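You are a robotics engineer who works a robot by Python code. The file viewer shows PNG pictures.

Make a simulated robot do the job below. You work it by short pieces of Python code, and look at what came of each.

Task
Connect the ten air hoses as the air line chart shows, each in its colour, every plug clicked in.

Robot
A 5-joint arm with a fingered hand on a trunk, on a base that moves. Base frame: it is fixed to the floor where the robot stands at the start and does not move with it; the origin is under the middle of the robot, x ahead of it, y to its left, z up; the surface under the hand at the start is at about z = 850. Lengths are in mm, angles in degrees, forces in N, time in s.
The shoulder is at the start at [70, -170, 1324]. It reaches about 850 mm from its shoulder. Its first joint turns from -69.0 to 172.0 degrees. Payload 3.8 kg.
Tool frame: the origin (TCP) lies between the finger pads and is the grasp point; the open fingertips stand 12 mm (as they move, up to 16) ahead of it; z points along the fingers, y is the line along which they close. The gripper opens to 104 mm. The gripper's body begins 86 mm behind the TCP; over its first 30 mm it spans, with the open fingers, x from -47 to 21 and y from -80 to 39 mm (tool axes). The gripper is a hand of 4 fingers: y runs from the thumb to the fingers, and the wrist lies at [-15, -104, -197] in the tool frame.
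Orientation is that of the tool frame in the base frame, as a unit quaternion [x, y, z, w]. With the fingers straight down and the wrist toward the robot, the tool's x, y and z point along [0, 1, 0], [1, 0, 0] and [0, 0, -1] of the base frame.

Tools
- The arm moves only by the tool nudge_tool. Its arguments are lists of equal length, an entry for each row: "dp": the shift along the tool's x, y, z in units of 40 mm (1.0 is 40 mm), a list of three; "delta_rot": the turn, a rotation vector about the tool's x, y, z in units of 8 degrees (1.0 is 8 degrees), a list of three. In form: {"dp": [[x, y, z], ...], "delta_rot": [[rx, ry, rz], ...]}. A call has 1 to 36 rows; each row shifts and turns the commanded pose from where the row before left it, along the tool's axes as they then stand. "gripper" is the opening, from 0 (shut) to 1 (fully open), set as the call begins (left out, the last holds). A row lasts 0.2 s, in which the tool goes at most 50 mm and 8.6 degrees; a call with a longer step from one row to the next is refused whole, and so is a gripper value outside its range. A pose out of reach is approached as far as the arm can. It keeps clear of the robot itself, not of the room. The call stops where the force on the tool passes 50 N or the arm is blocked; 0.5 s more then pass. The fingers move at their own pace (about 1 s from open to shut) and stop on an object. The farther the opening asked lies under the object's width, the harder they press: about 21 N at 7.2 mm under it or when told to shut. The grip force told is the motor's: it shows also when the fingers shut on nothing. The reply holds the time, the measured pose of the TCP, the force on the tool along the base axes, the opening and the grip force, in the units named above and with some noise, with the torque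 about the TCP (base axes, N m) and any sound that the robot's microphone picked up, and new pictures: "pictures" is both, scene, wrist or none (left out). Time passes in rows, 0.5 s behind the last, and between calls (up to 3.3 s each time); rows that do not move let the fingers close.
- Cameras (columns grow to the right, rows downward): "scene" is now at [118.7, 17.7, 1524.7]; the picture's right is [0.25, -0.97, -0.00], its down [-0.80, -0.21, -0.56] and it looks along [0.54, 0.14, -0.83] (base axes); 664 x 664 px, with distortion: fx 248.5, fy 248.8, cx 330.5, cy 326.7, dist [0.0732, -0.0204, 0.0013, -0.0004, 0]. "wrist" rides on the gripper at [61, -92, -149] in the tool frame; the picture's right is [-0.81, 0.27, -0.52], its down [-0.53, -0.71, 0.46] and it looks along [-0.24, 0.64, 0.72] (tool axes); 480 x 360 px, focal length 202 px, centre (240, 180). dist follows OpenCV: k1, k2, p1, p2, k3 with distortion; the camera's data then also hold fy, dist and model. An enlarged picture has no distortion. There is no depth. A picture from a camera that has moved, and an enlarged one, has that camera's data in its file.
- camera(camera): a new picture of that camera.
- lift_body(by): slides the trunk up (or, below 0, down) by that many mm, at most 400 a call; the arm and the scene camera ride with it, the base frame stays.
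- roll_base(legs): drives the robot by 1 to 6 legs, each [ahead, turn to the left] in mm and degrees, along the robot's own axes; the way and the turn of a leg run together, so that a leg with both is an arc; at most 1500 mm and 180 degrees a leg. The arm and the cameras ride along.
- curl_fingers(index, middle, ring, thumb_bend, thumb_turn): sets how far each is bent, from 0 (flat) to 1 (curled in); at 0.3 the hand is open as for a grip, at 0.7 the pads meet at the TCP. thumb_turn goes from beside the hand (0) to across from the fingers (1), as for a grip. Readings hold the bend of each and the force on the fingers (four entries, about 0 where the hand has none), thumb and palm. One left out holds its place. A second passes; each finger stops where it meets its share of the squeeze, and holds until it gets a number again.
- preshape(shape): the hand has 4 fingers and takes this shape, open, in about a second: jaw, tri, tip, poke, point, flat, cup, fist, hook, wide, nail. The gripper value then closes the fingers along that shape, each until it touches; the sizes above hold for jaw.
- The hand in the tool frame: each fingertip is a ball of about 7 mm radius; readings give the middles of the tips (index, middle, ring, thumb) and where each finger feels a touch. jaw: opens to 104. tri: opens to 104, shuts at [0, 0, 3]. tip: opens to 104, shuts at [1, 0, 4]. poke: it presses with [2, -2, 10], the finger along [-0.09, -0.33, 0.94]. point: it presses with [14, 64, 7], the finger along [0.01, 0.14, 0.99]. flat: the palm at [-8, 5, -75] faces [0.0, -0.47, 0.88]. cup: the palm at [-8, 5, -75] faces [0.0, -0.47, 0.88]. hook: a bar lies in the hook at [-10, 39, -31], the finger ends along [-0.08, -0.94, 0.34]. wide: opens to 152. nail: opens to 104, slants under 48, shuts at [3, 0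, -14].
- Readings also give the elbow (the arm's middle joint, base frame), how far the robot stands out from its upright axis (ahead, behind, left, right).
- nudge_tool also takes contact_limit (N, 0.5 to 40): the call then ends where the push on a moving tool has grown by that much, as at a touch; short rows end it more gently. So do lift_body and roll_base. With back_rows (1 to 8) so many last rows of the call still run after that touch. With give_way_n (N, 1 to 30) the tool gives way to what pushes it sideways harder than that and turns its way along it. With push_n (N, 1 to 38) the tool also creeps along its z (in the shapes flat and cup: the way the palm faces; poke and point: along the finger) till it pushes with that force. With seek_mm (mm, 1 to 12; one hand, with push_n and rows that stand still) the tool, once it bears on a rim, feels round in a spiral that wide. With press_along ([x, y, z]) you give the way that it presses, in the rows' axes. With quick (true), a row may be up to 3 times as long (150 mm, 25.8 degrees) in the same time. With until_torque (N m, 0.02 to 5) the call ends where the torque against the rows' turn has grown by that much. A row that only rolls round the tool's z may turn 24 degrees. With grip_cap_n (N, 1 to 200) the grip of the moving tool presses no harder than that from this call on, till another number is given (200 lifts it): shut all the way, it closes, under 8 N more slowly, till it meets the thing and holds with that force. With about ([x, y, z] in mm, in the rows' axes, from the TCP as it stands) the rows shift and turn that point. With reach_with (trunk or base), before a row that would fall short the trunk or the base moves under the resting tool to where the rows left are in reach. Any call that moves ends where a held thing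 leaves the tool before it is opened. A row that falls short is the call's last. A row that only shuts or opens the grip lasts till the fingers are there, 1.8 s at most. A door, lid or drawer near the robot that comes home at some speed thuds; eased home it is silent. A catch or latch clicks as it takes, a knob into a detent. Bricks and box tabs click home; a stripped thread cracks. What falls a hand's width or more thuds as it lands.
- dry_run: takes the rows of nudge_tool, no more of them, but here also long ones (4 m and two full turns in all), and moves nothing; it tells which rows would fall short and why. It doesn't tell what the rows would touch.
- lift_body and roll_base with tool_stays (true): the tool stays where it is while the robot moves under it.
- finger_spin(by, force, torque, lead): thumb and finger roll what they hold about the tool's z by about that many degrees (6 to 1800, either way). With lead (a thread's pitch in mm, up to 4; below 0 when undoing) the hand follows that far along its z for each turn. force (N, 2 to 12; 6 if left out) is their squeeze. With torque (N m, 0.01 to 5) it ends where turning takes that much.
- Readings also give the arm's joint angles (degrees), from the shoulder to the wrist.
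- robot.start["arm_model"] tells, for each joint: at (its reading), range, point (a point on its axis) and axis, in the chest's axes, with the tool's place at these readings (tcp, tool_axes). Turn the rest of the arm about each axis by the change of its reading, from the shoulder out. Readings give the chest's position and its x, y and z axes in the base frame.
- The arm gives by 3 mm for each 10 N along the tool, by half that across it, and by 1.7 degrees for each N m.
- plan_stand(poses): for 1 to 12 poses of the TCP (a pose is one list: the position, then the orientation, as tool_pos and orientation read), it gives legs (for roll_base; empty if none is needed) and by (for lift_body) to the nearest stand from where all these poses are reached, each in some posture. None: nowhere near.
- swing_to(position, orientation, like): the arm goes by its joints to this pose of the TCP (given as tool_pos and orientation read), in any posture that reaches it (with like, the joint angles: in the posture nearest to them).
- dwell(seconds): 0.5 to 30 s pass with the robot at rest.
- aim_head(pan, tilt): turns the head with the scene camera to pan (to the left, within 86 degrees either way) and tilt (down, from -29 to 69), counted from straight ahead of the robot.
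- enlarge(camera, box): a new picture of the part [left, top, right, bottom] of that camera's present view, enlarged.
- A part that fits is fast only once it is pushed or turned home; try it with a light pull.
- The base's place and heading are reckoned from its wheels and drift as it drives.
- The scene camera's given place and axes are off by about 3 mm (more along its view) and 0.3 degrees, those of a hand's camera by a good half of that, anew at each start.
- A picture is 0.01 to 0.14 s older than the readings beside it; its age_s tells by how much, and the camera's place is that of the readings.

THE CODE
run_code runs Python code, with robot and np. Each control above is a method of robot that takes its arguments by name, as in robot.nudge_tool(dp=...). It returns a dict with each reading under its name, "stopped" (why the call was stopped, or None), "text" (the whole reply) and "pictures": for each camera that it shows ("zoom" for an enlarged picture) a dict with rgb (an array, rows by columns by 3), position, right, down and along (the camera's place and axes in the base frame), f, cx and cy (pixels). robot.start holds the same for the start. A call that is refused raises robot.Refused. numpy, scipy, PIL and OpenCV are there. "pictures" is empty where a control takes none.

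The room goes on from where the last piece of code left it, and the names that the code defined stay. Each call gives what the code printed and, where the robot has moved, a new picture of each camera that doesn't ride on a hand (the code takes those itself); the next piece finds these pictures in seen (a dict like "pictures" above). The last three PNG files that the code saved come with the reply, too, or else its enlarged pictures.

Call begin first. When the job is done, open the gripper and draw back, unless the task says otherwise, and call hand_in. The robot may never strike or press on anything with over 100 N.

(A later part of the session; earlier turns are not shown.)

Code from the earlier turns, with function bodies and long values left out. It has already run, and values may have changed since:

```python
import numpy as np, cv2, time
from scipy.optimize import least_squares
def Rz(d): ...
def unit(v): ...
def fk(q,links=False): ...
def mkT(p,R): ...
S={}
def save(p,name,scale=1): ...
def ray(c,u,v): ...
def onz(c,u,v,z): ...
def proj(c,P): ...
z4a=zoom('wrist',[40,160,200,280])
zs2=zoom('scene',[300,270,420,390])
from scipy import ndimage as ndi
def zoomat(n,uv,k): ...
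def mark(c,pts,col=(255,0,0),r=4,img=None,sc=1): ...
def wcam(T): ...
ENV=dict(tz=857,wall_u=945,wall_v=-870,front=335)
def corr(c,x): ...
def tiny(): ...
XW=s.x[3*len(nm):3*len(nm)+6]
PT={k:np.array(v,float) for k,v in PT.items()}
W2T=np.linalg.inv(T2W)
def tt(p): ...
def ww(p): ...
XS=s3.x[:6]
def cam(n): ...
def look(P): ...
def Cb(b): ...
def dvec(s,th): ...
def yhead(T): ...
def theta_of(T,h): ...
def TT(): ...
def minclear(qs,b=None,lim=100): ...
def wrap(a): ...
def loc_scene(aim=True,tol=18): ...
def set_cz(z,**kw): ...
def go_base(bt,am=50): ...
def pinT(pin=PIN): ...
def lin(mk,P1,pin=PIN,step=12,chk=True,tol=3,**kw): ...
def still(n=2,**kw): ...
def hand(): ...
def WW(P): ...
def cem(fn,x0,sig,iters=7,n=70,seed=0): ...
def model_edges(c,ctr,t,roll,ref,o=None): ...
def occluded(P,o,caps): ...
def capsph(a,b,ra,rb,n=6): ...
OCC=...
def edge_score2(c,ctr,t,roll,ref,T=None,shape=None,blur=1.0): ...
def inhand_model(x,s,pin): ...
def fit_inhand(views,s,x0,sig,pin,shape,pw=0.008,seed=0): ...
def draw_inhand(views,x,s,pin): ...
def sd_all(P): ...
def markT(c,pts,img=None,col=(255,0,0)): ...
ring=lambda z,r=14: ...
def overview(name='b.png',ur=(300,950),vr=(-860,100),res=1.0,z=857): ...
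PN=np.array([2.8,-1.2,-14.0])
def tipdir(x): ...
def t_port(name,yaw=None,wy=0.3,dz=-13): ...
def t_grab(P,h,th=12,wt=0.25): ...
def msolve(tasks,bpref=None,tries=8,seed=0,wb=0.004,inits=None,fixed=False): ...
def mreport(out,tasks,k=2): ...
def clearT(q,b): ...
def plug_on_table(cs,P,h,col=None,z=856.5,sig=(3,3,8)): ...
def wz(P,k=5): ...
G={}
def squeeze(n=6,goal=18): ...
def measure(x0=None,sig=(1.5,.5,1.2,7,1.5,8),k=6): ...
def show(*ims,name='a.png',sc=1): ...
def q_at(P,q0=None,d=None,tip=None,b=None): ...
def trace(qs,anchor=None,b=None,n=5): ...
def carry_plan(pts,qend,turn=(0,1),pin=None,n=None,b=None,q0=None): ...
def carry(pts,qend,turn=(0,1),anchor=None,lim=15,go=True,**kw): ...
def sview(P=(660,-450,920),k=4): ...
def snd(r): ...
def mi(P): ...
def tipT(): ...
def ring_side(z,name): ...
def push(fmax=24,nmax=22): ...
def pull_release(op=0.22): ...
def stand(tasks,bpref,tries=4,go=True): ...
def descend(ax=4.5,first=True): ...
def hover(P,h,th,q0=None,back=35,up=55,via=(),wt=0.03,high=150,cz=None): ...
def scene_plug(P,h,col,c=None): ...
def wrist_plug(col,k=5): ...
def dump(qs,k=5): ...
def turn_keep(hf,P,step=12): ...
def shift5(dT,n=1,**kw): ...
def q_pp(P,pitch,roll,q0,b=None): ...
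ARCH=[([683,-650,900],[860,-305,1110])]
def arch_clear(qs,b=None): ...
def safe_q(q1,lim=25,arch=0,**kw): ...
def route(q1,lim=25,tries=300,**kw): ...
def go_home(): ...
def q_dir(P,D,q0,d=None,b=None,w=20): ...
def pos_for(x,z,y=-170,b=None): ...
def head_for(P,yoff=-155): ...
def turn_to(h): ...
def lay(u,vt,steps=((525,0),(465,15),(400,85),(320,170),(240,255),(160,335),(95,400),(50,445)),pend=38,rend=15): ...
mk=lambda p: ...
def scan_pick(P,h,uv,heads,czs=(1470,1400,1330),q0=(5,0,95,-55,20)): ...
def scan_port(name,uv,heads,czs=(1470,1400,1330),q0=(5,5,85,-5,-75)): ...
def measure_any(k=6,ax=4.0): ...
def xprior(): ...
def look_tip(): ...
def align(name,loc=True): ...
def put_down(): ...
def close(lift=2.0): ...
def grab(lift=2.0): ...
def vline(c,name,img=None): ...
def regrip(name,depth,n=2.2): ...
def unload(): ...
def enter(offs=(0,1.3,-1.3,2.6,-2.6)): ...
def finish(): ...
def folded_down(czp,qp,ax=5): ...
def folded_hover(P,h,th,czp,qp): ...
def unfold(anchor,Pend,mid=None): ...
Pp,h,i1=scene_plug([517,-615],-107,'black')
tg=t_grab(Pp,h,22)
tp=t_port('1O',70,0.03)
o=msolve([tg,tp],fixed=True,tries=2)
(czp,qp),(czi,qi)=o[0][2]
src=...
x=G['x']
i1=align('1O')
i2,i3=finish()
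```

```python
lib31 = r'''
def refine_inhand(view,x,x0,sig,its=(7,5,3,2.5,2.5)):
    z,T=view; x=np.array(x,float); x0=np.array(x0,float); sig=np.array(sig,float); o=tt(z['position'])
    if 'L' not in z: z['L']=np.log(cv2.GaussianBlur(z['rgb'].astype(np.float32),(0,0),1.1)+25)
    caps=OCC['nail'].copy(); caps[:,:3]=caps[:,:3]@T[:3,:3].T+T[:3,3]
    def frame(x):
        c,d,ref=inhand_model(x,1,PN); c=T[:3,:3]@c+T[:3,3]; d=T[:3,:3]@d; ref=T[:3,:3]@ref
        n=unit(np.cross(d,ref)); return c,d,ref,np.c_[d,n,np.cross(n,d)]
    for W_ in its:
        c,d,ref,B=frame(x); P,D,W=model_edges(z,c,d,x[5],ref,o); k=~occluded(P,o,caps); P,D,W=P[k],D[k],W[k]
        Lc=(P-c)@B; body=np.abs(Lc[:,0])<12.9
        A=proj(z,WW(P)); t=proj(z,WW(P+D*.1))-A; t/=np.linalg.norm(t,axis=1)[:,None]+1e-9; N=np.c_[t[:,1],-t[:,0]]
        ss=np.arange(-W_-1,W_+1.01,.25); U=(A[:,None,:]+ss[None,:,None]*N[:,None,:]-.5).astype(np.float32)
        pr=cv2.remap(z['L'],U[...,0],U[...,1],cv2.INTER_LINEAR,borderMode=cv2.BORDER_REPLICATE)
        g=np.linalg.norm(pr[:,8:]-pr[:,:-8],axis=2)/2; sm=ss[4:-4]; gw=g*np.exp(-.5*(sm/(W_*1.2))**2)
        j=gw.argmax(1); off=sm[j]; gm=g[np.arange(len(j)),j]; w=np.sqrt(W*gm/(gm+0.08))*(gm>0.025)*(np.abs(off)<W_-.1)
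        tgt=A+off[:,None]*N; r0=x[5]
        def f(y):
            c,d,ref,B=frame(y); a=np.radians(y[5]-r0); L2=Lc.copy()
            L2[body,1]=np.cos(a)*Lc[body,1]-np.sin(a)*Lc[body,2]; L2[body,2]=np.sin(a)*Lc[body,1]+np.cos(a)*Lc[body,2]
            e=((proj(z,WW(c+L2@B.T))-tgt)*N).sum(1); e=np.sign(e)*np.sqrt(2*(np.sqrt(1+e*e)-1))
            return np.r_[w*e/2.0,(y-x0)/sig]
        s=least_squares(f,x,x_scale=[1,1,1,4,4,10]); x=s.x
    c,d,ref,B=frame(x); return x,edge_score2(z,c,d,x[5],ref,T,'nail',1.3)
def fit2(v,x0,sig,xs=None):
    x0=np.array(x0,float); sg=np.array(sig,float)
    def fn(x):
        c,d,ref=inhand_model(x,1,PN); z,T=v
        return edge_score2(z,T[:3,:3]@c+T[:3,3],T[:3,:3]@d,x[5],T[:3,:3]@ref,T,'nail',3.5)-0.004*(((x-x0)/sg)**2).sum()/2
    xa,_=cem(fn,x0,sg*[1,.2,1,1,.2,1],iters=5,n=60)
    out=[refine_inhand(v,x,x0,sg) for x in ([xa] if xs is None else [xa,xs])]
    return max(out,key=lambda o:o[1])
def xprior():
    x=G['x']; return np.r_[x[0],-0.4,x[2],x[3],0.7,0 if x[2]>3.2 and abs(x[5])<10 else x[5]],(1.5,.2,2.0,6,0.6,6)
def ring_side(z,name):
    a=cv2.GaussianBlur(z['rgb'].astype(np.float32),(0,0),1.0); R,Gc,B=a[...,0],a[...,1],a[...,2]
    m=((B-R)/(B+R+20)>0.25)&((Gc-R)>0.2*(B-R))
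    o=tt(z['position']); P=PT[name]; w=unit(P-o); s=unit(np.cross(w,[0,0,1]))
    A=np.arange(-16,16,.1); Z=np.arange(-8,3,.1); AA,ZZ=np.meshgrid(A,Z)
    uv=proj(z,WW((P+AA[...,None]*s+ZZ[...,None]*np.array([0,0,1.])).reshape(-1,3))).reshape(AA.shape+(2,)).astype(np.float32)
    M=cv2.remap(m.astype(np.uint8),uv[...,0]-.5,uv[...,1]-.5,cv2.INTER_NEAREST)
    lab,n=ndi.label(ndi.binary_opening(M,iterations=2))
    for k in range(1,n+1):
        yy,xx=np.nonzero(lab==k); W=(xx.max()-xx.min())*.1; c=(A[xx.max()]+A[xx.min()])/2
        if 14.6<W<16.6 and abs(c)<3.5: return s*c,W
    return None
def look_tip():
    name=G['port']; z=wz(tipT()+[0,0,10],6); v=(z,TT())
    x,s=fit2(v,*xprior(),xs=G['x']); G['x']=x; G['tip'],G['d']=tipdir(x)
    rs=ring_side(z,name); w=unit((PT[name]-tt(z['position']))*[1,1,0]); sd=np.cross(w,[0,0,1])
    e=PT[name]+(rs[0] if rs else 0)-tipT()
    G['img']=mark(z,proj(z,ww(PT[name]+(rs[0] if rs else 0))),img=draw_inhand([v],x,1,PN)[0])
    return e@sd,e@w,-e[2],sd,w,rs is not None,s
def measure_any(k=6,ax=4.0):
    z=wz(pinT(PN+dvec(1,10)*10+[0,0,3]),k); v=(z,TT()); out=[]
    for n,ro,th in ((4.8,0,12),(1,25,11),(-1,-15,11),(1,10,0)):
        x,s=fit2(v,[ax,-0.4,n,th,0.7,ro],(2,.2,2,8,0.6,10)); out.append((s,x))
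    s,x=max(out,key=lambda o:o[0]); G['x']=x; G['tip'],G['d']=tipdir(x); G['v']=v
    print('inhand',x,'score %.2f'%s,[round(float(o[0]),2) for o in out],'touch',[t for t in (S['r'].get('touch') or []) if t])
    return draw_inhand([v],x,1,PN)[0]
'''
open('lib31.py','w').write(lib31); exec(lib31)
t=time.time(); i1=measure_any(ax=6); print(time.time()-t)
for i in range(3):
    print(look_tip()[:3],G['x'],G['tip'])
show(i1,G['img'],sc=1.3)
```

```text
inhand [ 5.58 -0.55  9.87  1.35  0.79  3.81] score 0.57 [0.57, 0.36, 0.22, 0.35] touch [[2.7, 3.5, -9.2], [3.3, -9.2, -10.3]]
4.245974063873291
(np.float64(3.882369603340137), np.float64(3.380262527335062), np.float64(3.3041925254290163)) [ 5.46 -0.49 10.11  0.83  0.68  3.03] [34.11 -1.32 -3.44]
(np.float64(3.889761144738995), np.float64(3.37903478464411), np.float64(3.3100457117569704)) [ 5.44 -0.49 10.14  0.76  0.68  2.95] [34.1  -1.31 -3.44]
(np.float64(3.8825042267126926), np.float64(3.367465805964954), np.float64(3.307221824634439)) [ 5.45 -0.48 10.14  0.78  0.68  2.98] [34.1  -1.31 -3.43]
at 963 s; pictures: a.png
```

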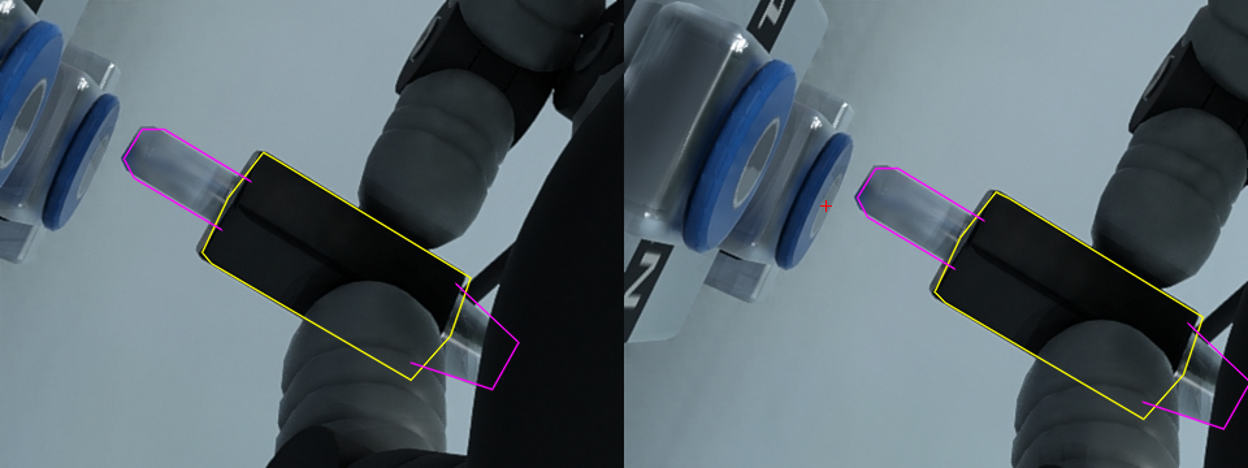

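```python
c=look(ww(pinT(PN))); zs_=zoomat('scene',proj(c,ww(pinT(PN)+[0,0,-3])),26); hand()
im=dict(zs_); im['rgb']=np.clip(zs_['rgb'].astype(float)*1.4,0,255).astype(np.uint8)
save(np.hstack([im['rgb'][60:620,130:560],vline(im,'1O',draw_inhand([(im,TT())],G['x'],1,PN)[0])[60:620,130:560]]),'a.png',1.3)
save(sview((680,-430,980),6),'b.png')
```

```text
w 5.3 ff 10.0 fF [10.8, 0.0, 0.0, 0.0, 10.1, 0.0] tips [4.1, 7.9, -13.4] [5.0, -14.5, -14.6]
at 964 s; pictures: scene, a.png, b.png
```

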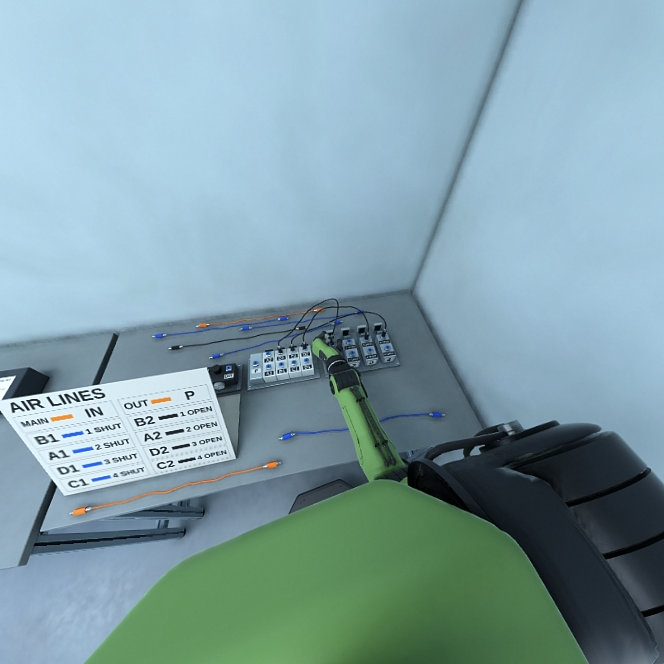

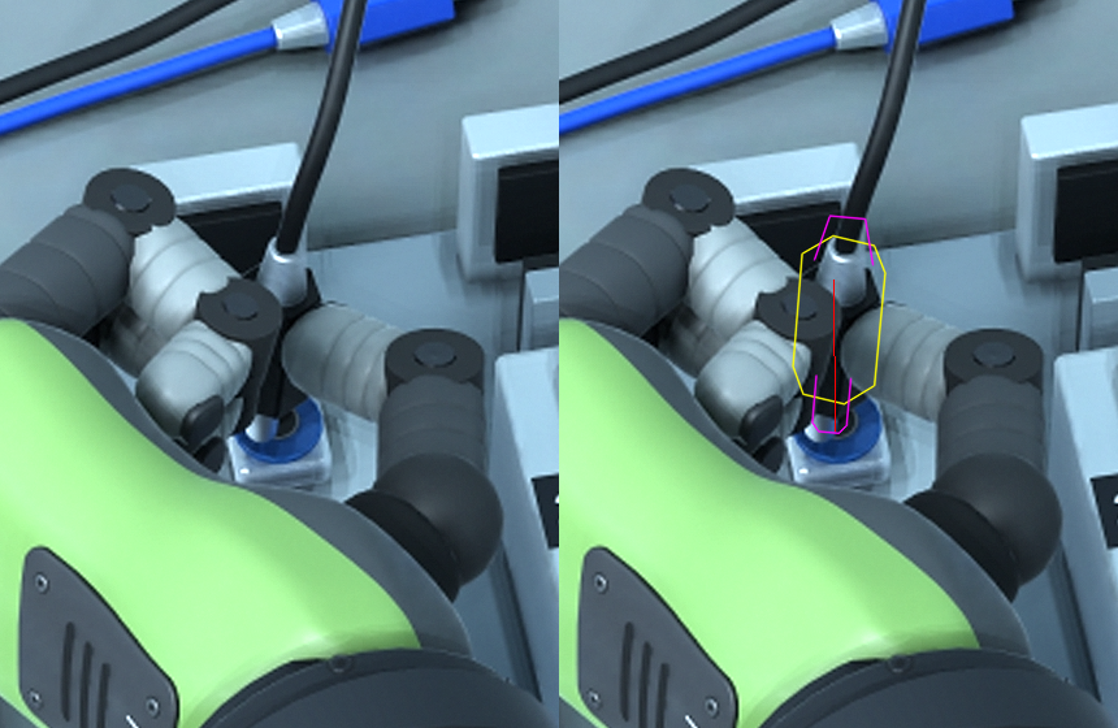

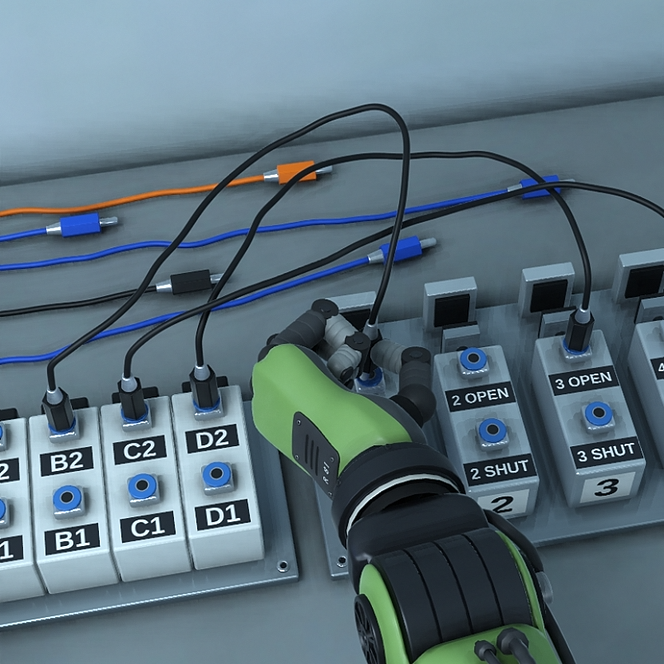

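```python
src=open('lib31.py').read().replace("def refine_inhand(view,x,x0,sig,its=(7,5,3,2.5,2.5)):","def refine_inhand(view,x,x0,sig,its=(7,5,3,2.5,2.5),pts=()):").replace("return np.r_[w*e/2.0,(y-x0)/sig]","ex=[np.cross(ww(c+a_*d)-o_,d_)/0.35 for a_,(o_,d_) in pts]\n            return np.concatenate([w*e/2.0,(y-x0)/sig]+ex)")
open('lib31.py','w').write(src); exec(src)
cv=lambda x,y:(x/1.3+130,y/1.3+60)
print('hole',tt(onz(zs_,*cv(278,425),ww(PT['1O'])[2]))-PT['1O'])
z=wz(tipT()+[0,0,10],6); v=(z,TT())
x,s=refine_inhand(v,[5.6,-1,7,9,5,3],[5.6,-1,6,10,3,0],(2,1.5,3,10,8,8),pts=[(-23,ray(zs_,*cv(288,250))),(25,ray(zs_,*cv(261,433)))]); print(x,s,tipdir(x))
G['x']=x; G['tip'],G['d']=tipdir(x); print(tipT()-PT['1O'],TT()[:3,:3]@G['d'])
show(draw_inhand([v],x,1,PN)[0],draw_inhand([(im,TT())],x,1,PN)[0][150:500,150:500])
```

```text
hole [ 0.12 -0.44  0.  ]
[ 7.22 -2.22  5.99  8.03  4.19 10.62] 0.31540612492647585 (array([34.77, -0.99, -3.44]), array([0.99, 0.07, 0.14]))
[-3.4   2.02  2.86] [-0.1   0.11 -0.99]
at 964 s; pictures: a.png
```

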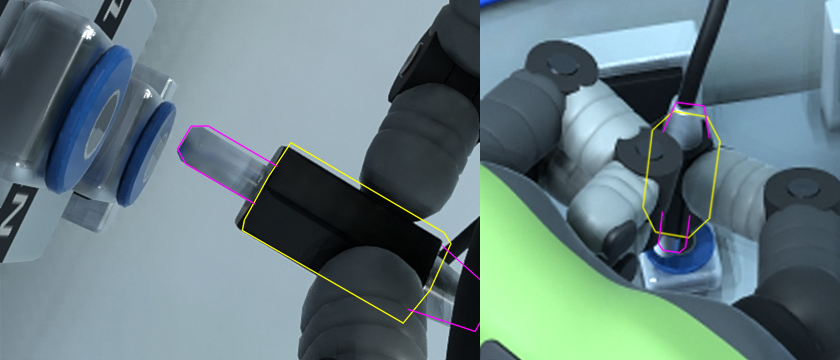

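```python
best=None
for dy in (0,-1,-2,-3):
  for ds in (3,6,9):
    xs=np.array([5.45+0.06*ds-0.3*dy,-0.48+dy,10.14+1.57*dy-0.14*ds,0.78+1.57*ds,0.68+ds,3])
    x,s=refine_inhand(v,xs,[5.6,-1,6,10,3,0],(2,1.5,3,10,8,8),its=(5,3,2.5),pts=[(-23,ray(zs_,*cv(288,250))),(25,ray(zs_,*cv(261,433)))])
    if best is None or s>best[1]: best=(x,s)
x,s=best; print(x,s,tipdir(x)); G['x']=x; G['tip'],G['d']=tipdir(x); print(tipT()-PT['1O'],TT()[:3,:3]@G['d'])
show(draw_inhand([v],x,1,PN)[0],draw_inhand([(im,TT())],x,1,PN)[0][150:500,150:500])
```

```text
[ 7.6  -2.49  6.6   7.7   4.9   3.21] 0.544705098266404 (array([35.09, -0.82, -2.98]), array([0.99, 0.09, 0.13]))
[-3.01  1.98  2.42] [-0.1   0.12 -0.99]
at 964 s; pictures: a.png
```

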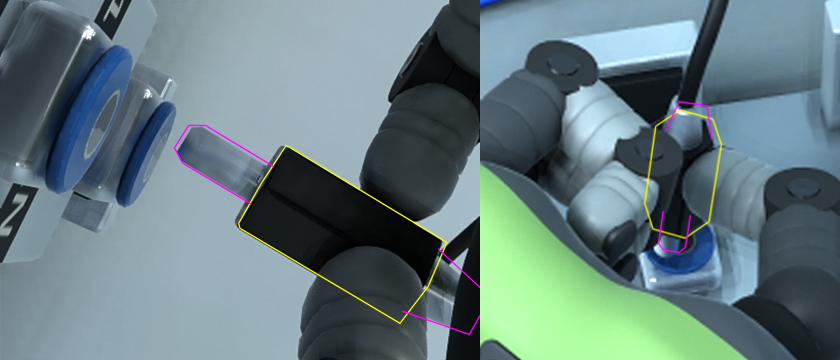

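```python
lib32 = r'''
def xprior():
    x=G['x']; return np.r_[x[0],x[1],x[2],x[3],x[4],0 if x[2]>3.2 and abs(x[5])<10 else x[5]],(1.5,.35,1.0,2.5,1.0,6)
'''
open('lib32.py','w').write(lib32); exec(lib32)
lin(mi,tipT()+[0,0,3],pin=G['tip'],chk=False); lin(mi,PT['1O']+[0,0,4],pin=G['tip'],chk=False); still(2)
print(minclear([q_at(PT['1O']-[0,0,14])[0]],lim=40))
i2,i3=finish(); show(G['img'],i2,i3)
lin(mi,tipT()+[-50,0,30],pin=G['tip'],step=15)
```

```text
{'hand-table': 31, 'hand-blocks': 12, 'self': 11}
  side 2.3 depth -1.1 z 4.8 ring True sc 0.55 n 6.1 th 10 tilt 1.9
  side 0.2 depth -1.0 z 1.1 ring True sc 0.55 n 5.9 th 10 tilt 2.2
probe 0 depth -5.8 [0.14 0.21 1.7 ]
['heard: snap']
-7.3:3(1,0) -9.1:5(-1,-0) -9.9:7(1,0) -10.3:9(1,1) -10.7:11(-0,-1) -11.1:12(1,0) -12.4:13(1,0) -16.4:9(2,-1) grip 6.2 21.1 [[4.7, 4.2, -9.0], None, None, [1.9, -9.0, -8.9]]
pull [ 0.96 -2.74 -4.7 ] rose 2.3 []
away [ 0.6   0.39 -0.2 ]
at 995 s; pictures: scene, a.png
```

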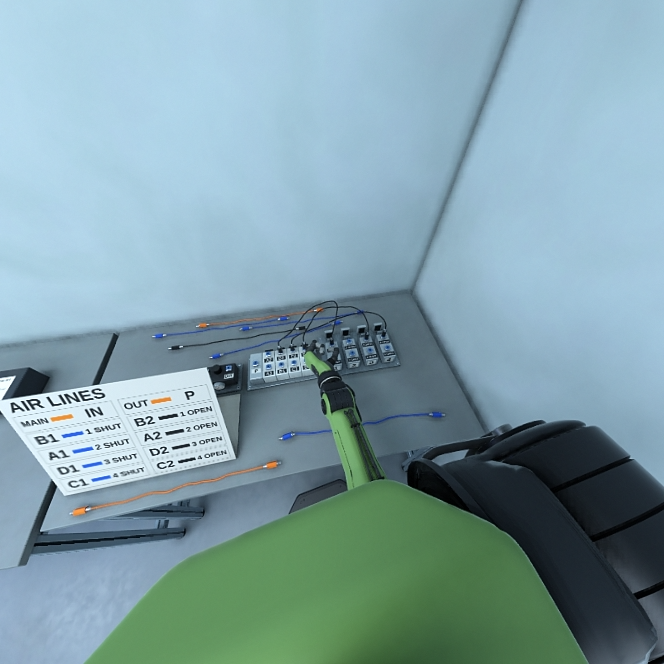

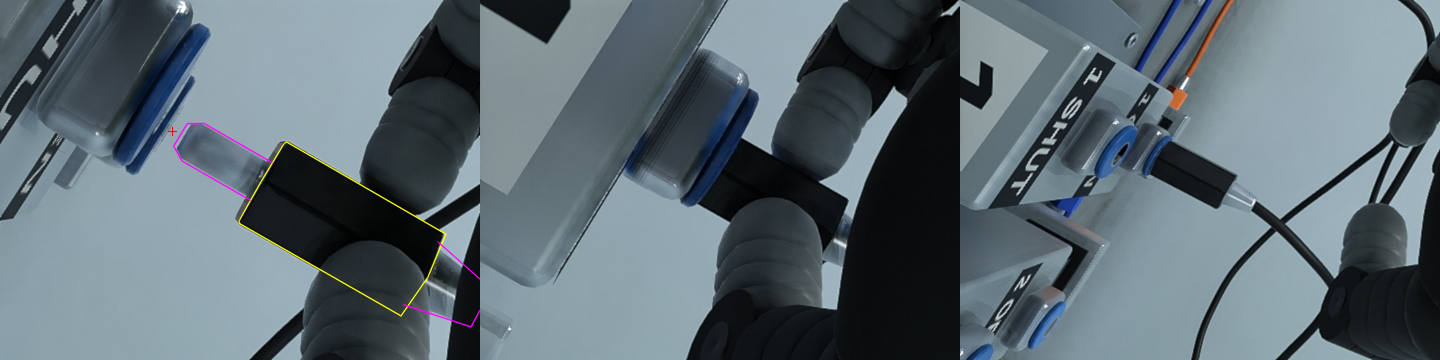

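```python
ARCH[0][1][2]=1135; go_home()
QLO=np.array([-30,-16,22,-108,-163]); QHI=np.array([150,50,130,108,70])
for nme,P,h in [('black',(812,110),90),('blue873',(875,178),90),('blue745',(748,-38),97),('blue850',(855,-138),90),('orange',(901,27),90)]:
    tk=t_grab(P,h,20,0.1); o=msolve([tk],bpref=[150,-50,20,1440],tries=4); print(nme,'theta %.0f'%theta_of(Cb(np.r_[o[0][1],o[0][2][0][0]])@fk(o[0][2][0][1]),h)); mreport(o,[tk],1)
tiny()
```

```text
black theta 6
cost 103.0 b [ 150. -185.   79. 1480.] q [ 22.  33.  20. -28.  72.] yh 1 err 2.6 {'hand-table': 0, 'arm-chart': 16} {'col': 49}

blue873 theta 12
cost 15.3 b [ 176.  -19.   56. 1464.] q [ 31.  24.  20. -20.  54.] yh 0 err 0.8 {'hand-table': 0, 'arm-chart': 37, 'hand-wall': 13} {'col': 48, 'legs': 60}

blue745 theta 20
cost 18.9 b [ 197. -234.   37. 1281.] q [  9.   4. 101. -70.  37.] yh 7 err 0.3 {'arm-table': 40, 'hand-table': 0, 'arm-blocks': 53, 'hand-blocks': -11, 'arm-chart': 45} {}

blue850 theta 20
cost 0.3 b [ 181. -208.    4. 1296.] q [ 36. -13.  56. -52.  15.] yh -0 err 0.0 {'hand-table': 0, 'arm-blocks': 40, 'hand-wall': 33, 'self': 10} {}

orange theta 11
cost 91.9 b [ 225.  -43.   30. 1471.] q [ 35.  10.  21. -18.  31.] yh -0 err 1.1 {'hand-table': 0, 'arm-chart': 42, 'hand-wall': -13} {'col': 49, 'legs': 60}
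at 1000 s; pictures: scene, t.png
```

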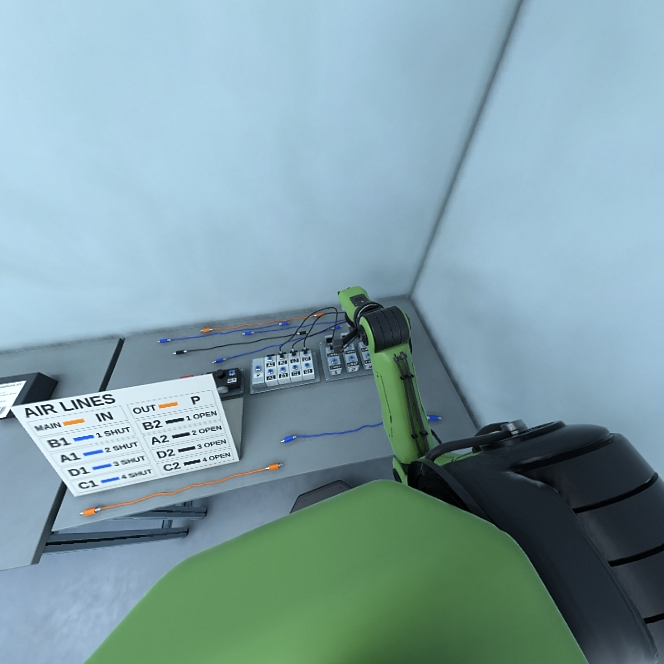

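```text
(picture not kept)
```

```python
go_base([120,-230,15]); c=loc_scene(); c=look(ww([620,0,1000]))
za=zoomat('scene',proj(c,ww([550,-128,1112])),8); zb=zoomat('scene',proj(c,ww([550,295,1112])),8)
za0=corr(z4a,XW)
def crossT(z,P): return markT(z,[P])
save(np.hstack([crossT(za,[553,-129,1116])[132:532,132:532],crossT(zb,[553,297,1116])[132:532,132:532]]),'a.png')
sh=overview(ur=(600,1000),vr=(-650,330))
```

```text
legs [[0.0, -11.0], [-197.0, 0.0], [0.0, 32.0], [251.0, 0.0], [0.0, -14.0]]
base [ 120.36 -227.7    15.42 1475.14]
frame: n 14 shift [-0.9   4.8   0.09  0.23] rms 0.05
at 1009 s; pictures: scene, a.png, b.png
```

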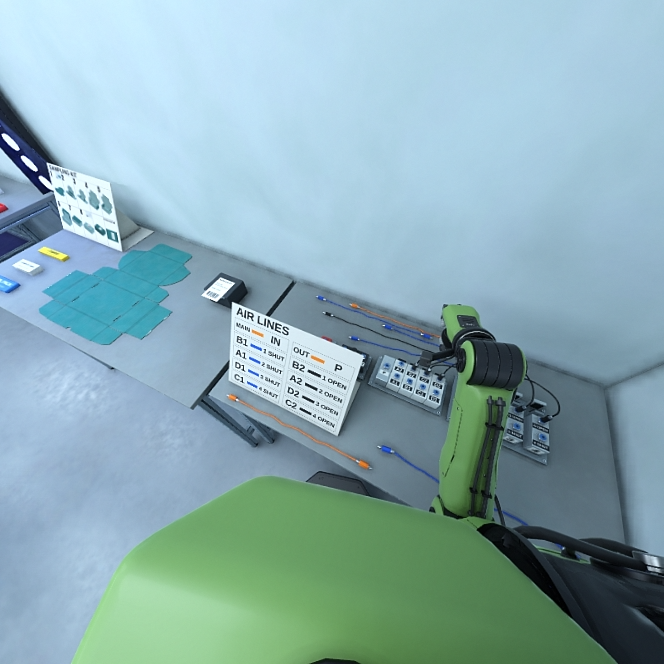

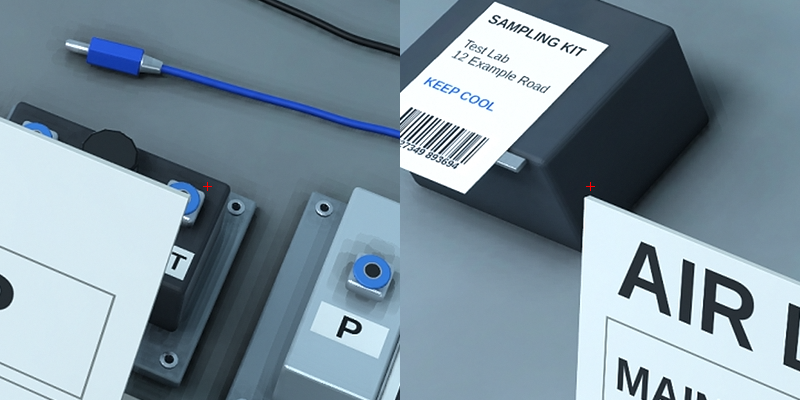

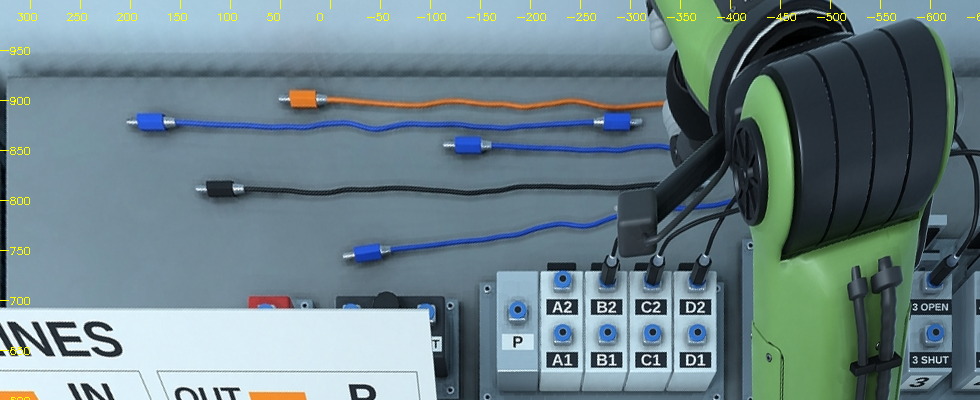

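```python
W2T0=np.linalg.inv(mkT([-0.1,-1.62,-0.17],Rz(24.81)))
def tri_T(rs):
    A=np.zeros((3,3)); b=np.zeros(3); L=[]
    for (o,d),M in rs:
        o=M[:3,:3]@o+M[:3,3]; d=M[:3,:3]@d; N=np.eye(3)-np.outer(d,d); A+=N; b+=N@o; L.append((o,d))
    P=np.linalg.solve(A,b); return P,[round(float(np.linalg.norm(np.cross(P-o,d))),1) for o,d in L]
print(tri_T([(ray(za,188+132,197+132),W2T),(ray(corr(zs2,XS),58/1.5,393/1.5),W2T0),(ray(corr(z4a,XW),665/2,627/2),W2T0)]))
o_,d_=ray(zb,586-400+132,197+132); o_=tt(o_); d_=W2T[:3,:3]@d_; print(o_+d_*(1110-o_[2])/d_[2])
```

```text
(array([ 548.17, -125.37, 1115.88]), [1.3, 0.5, 1.0])
[ 551.28  300.15 1110.  ]
at 1009 s; pictures: none, as the robot has not moved
```

```python
CHT=np.array([549.,1116]); CHV=[-126,297]; ENV['wall_u']=950
BW=dict(col=40,wall=60,legs=45,other=80,chest=60)
def t_grab_free(P,h,dh=12,thr=(5,24)):
    def task(T):
        yh=yhead(T); e=wrap(yh-(h-90)); th=theta_of(T,yh+90)
        return np.r_[T[:3,:3]@PN+T[:3,3]-[P[0],P[1],858.5],57*T[2,1],0.02*e,max(0,abs(e)-dh),max(0,thr[0]-th),max(0,th-thr[1]),0.02*(th-20)]
    return task
def plan_back(P,h,dh,bpref=(220,-60,25,1450),tries=5):
    tk=t_grab_free(P,h,dh); o=msolve([tk],bpref=bpref,tries=tries); T=Cb(np.r_[o[0][1],o[0][2][0][0]])@fk(o[0][2][0][1])
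    print('theta %.0f'%theta_of(T,yhead(T)+90)); mreport(o,[tk],2); return o
for dh in (0,10,20): o=plan_back((812,110),90,dh)
tiny()
```

```text
theta 23
cost 1.4 b [ 169. -314.   68. 1250.] q [ 28.  26.  72. -65.  70.] yh 0 err 0.1 {'hand-table': 0, 'arm-blocks': 39, 'arm-chart': 43} {'col': 39, 'chest': 60}

cost 123.7 b [ 246.  -44.   11. 1480.] q [ 35. -13.  14.  -8.  22.] yh 1 err 1.9 {'hand-table': 0, 'arm-chart': 15, 'self': 7} {}

theta 24
cost 1.2 b [ 169. -332.   68. 1250.] q [ 29.  26.  68. -62.  70.] yh 1 err 0.1 {'hand-table': 0, 'arm-blocks': 39, 'arm-chart': 44} {'col': 40, 'chest': 60}

cost 52.7 b [ 202. -164.   47. 1480.] q [ 35.   8.  17. -13.  40.] yh 10 err 1.1 {'hand-table': 0, 'arm-chart': 25} {'col': 38}

theta 24
cost 1.2 b [ 169. -332.   68. 1250.] q [ 29.  26.  68. -62.  70.] yh 1 err 0.1 {'hand-table': 0, 'arm-blocks': 39, 'arm-chart': 44} {'col': 40, 'chest': 60}

cost 27.9 b [ 230. -128.   32. 1480.] q [ 36.  -2.  18. -16.  17.] yh 20 err 0.8 {'hand-table': 0, 'arm-chart': 31} {'col': 38}
at 1009 s; pictures: t.png
```

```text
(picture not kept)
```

```python
vs=[]
for q in ([55,0,90,112,80.],[62,25,75,112,60.]):
    T=fk(np.array(q)); c_=wcam(T); print(T[:3,3],c_['position'],c_['along'],c_['right'])
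    route(q); w=cam('wrist'); vs.append((w,S['C'].copy()))
save(np.hstack([v_[0]['rgb'] for v_ in vs]),'a.png',1.4)
```

```text
[ 335.35 -132.06   85.96] [ 491.36 -139.34  -13.44] [-0.89 -0.12  0.44] [ 0.4  -0.66  0.63]
[ 390.46 -228.91  139.49] [ 521.96 -292.23   25.61] [-0.83  0.24  0.5 ] [ 0.05 -0.86  0.5 ]
at 1019 s; pictures: scene, a.png
```

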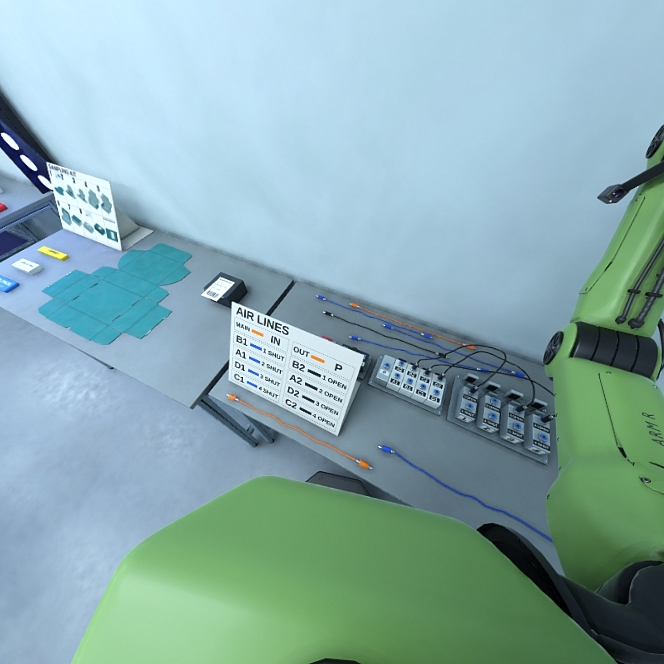

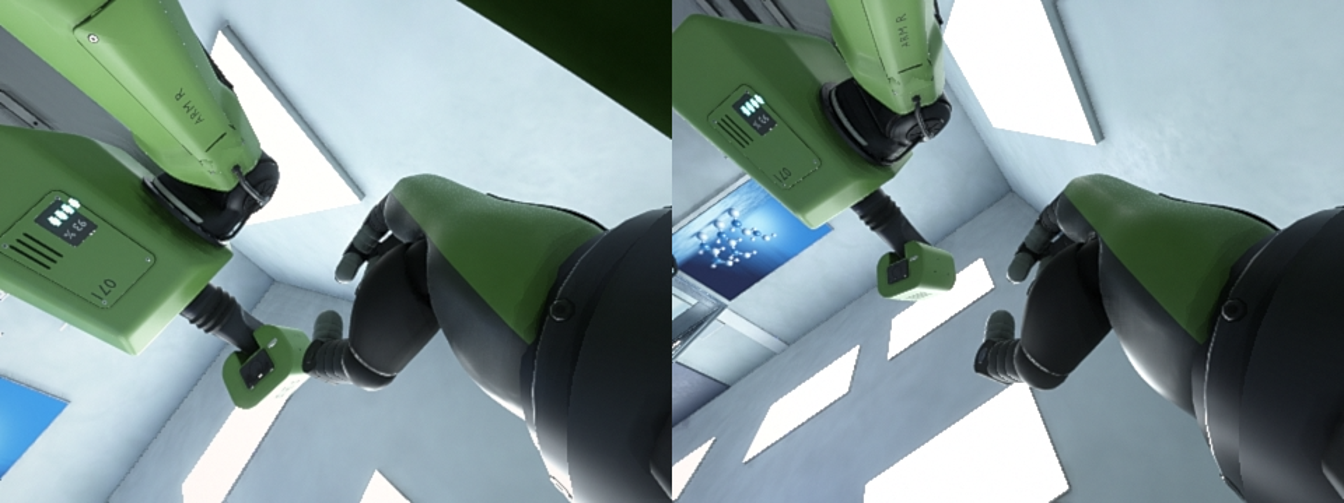

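```python
import os,glob,re
fs=sorted(glob.glob('lib*.py'),key=lambda s:int(re.findall(r'\d+',s)[0]))
txt=''.join('##### %s\n%s\n'%(f,open(f).read().strip()) for f in fs)
lines=txt.split('\n'); parts=[];cur=''
for l in lines:
    if len(cur)+len(l)>13000: parts.append(cur);cur=''
    cur+=l+'\n'
parts.append(cur)
for i,p in enumerate(parts): open('all%d.txt'%i,'w').write(p)
print(os.getcwd(),len(parts),len(txt))
```

```text
/workdir/runs/start0 5 61220
at 1019 s; pictures: none, as the robot has not moved
```

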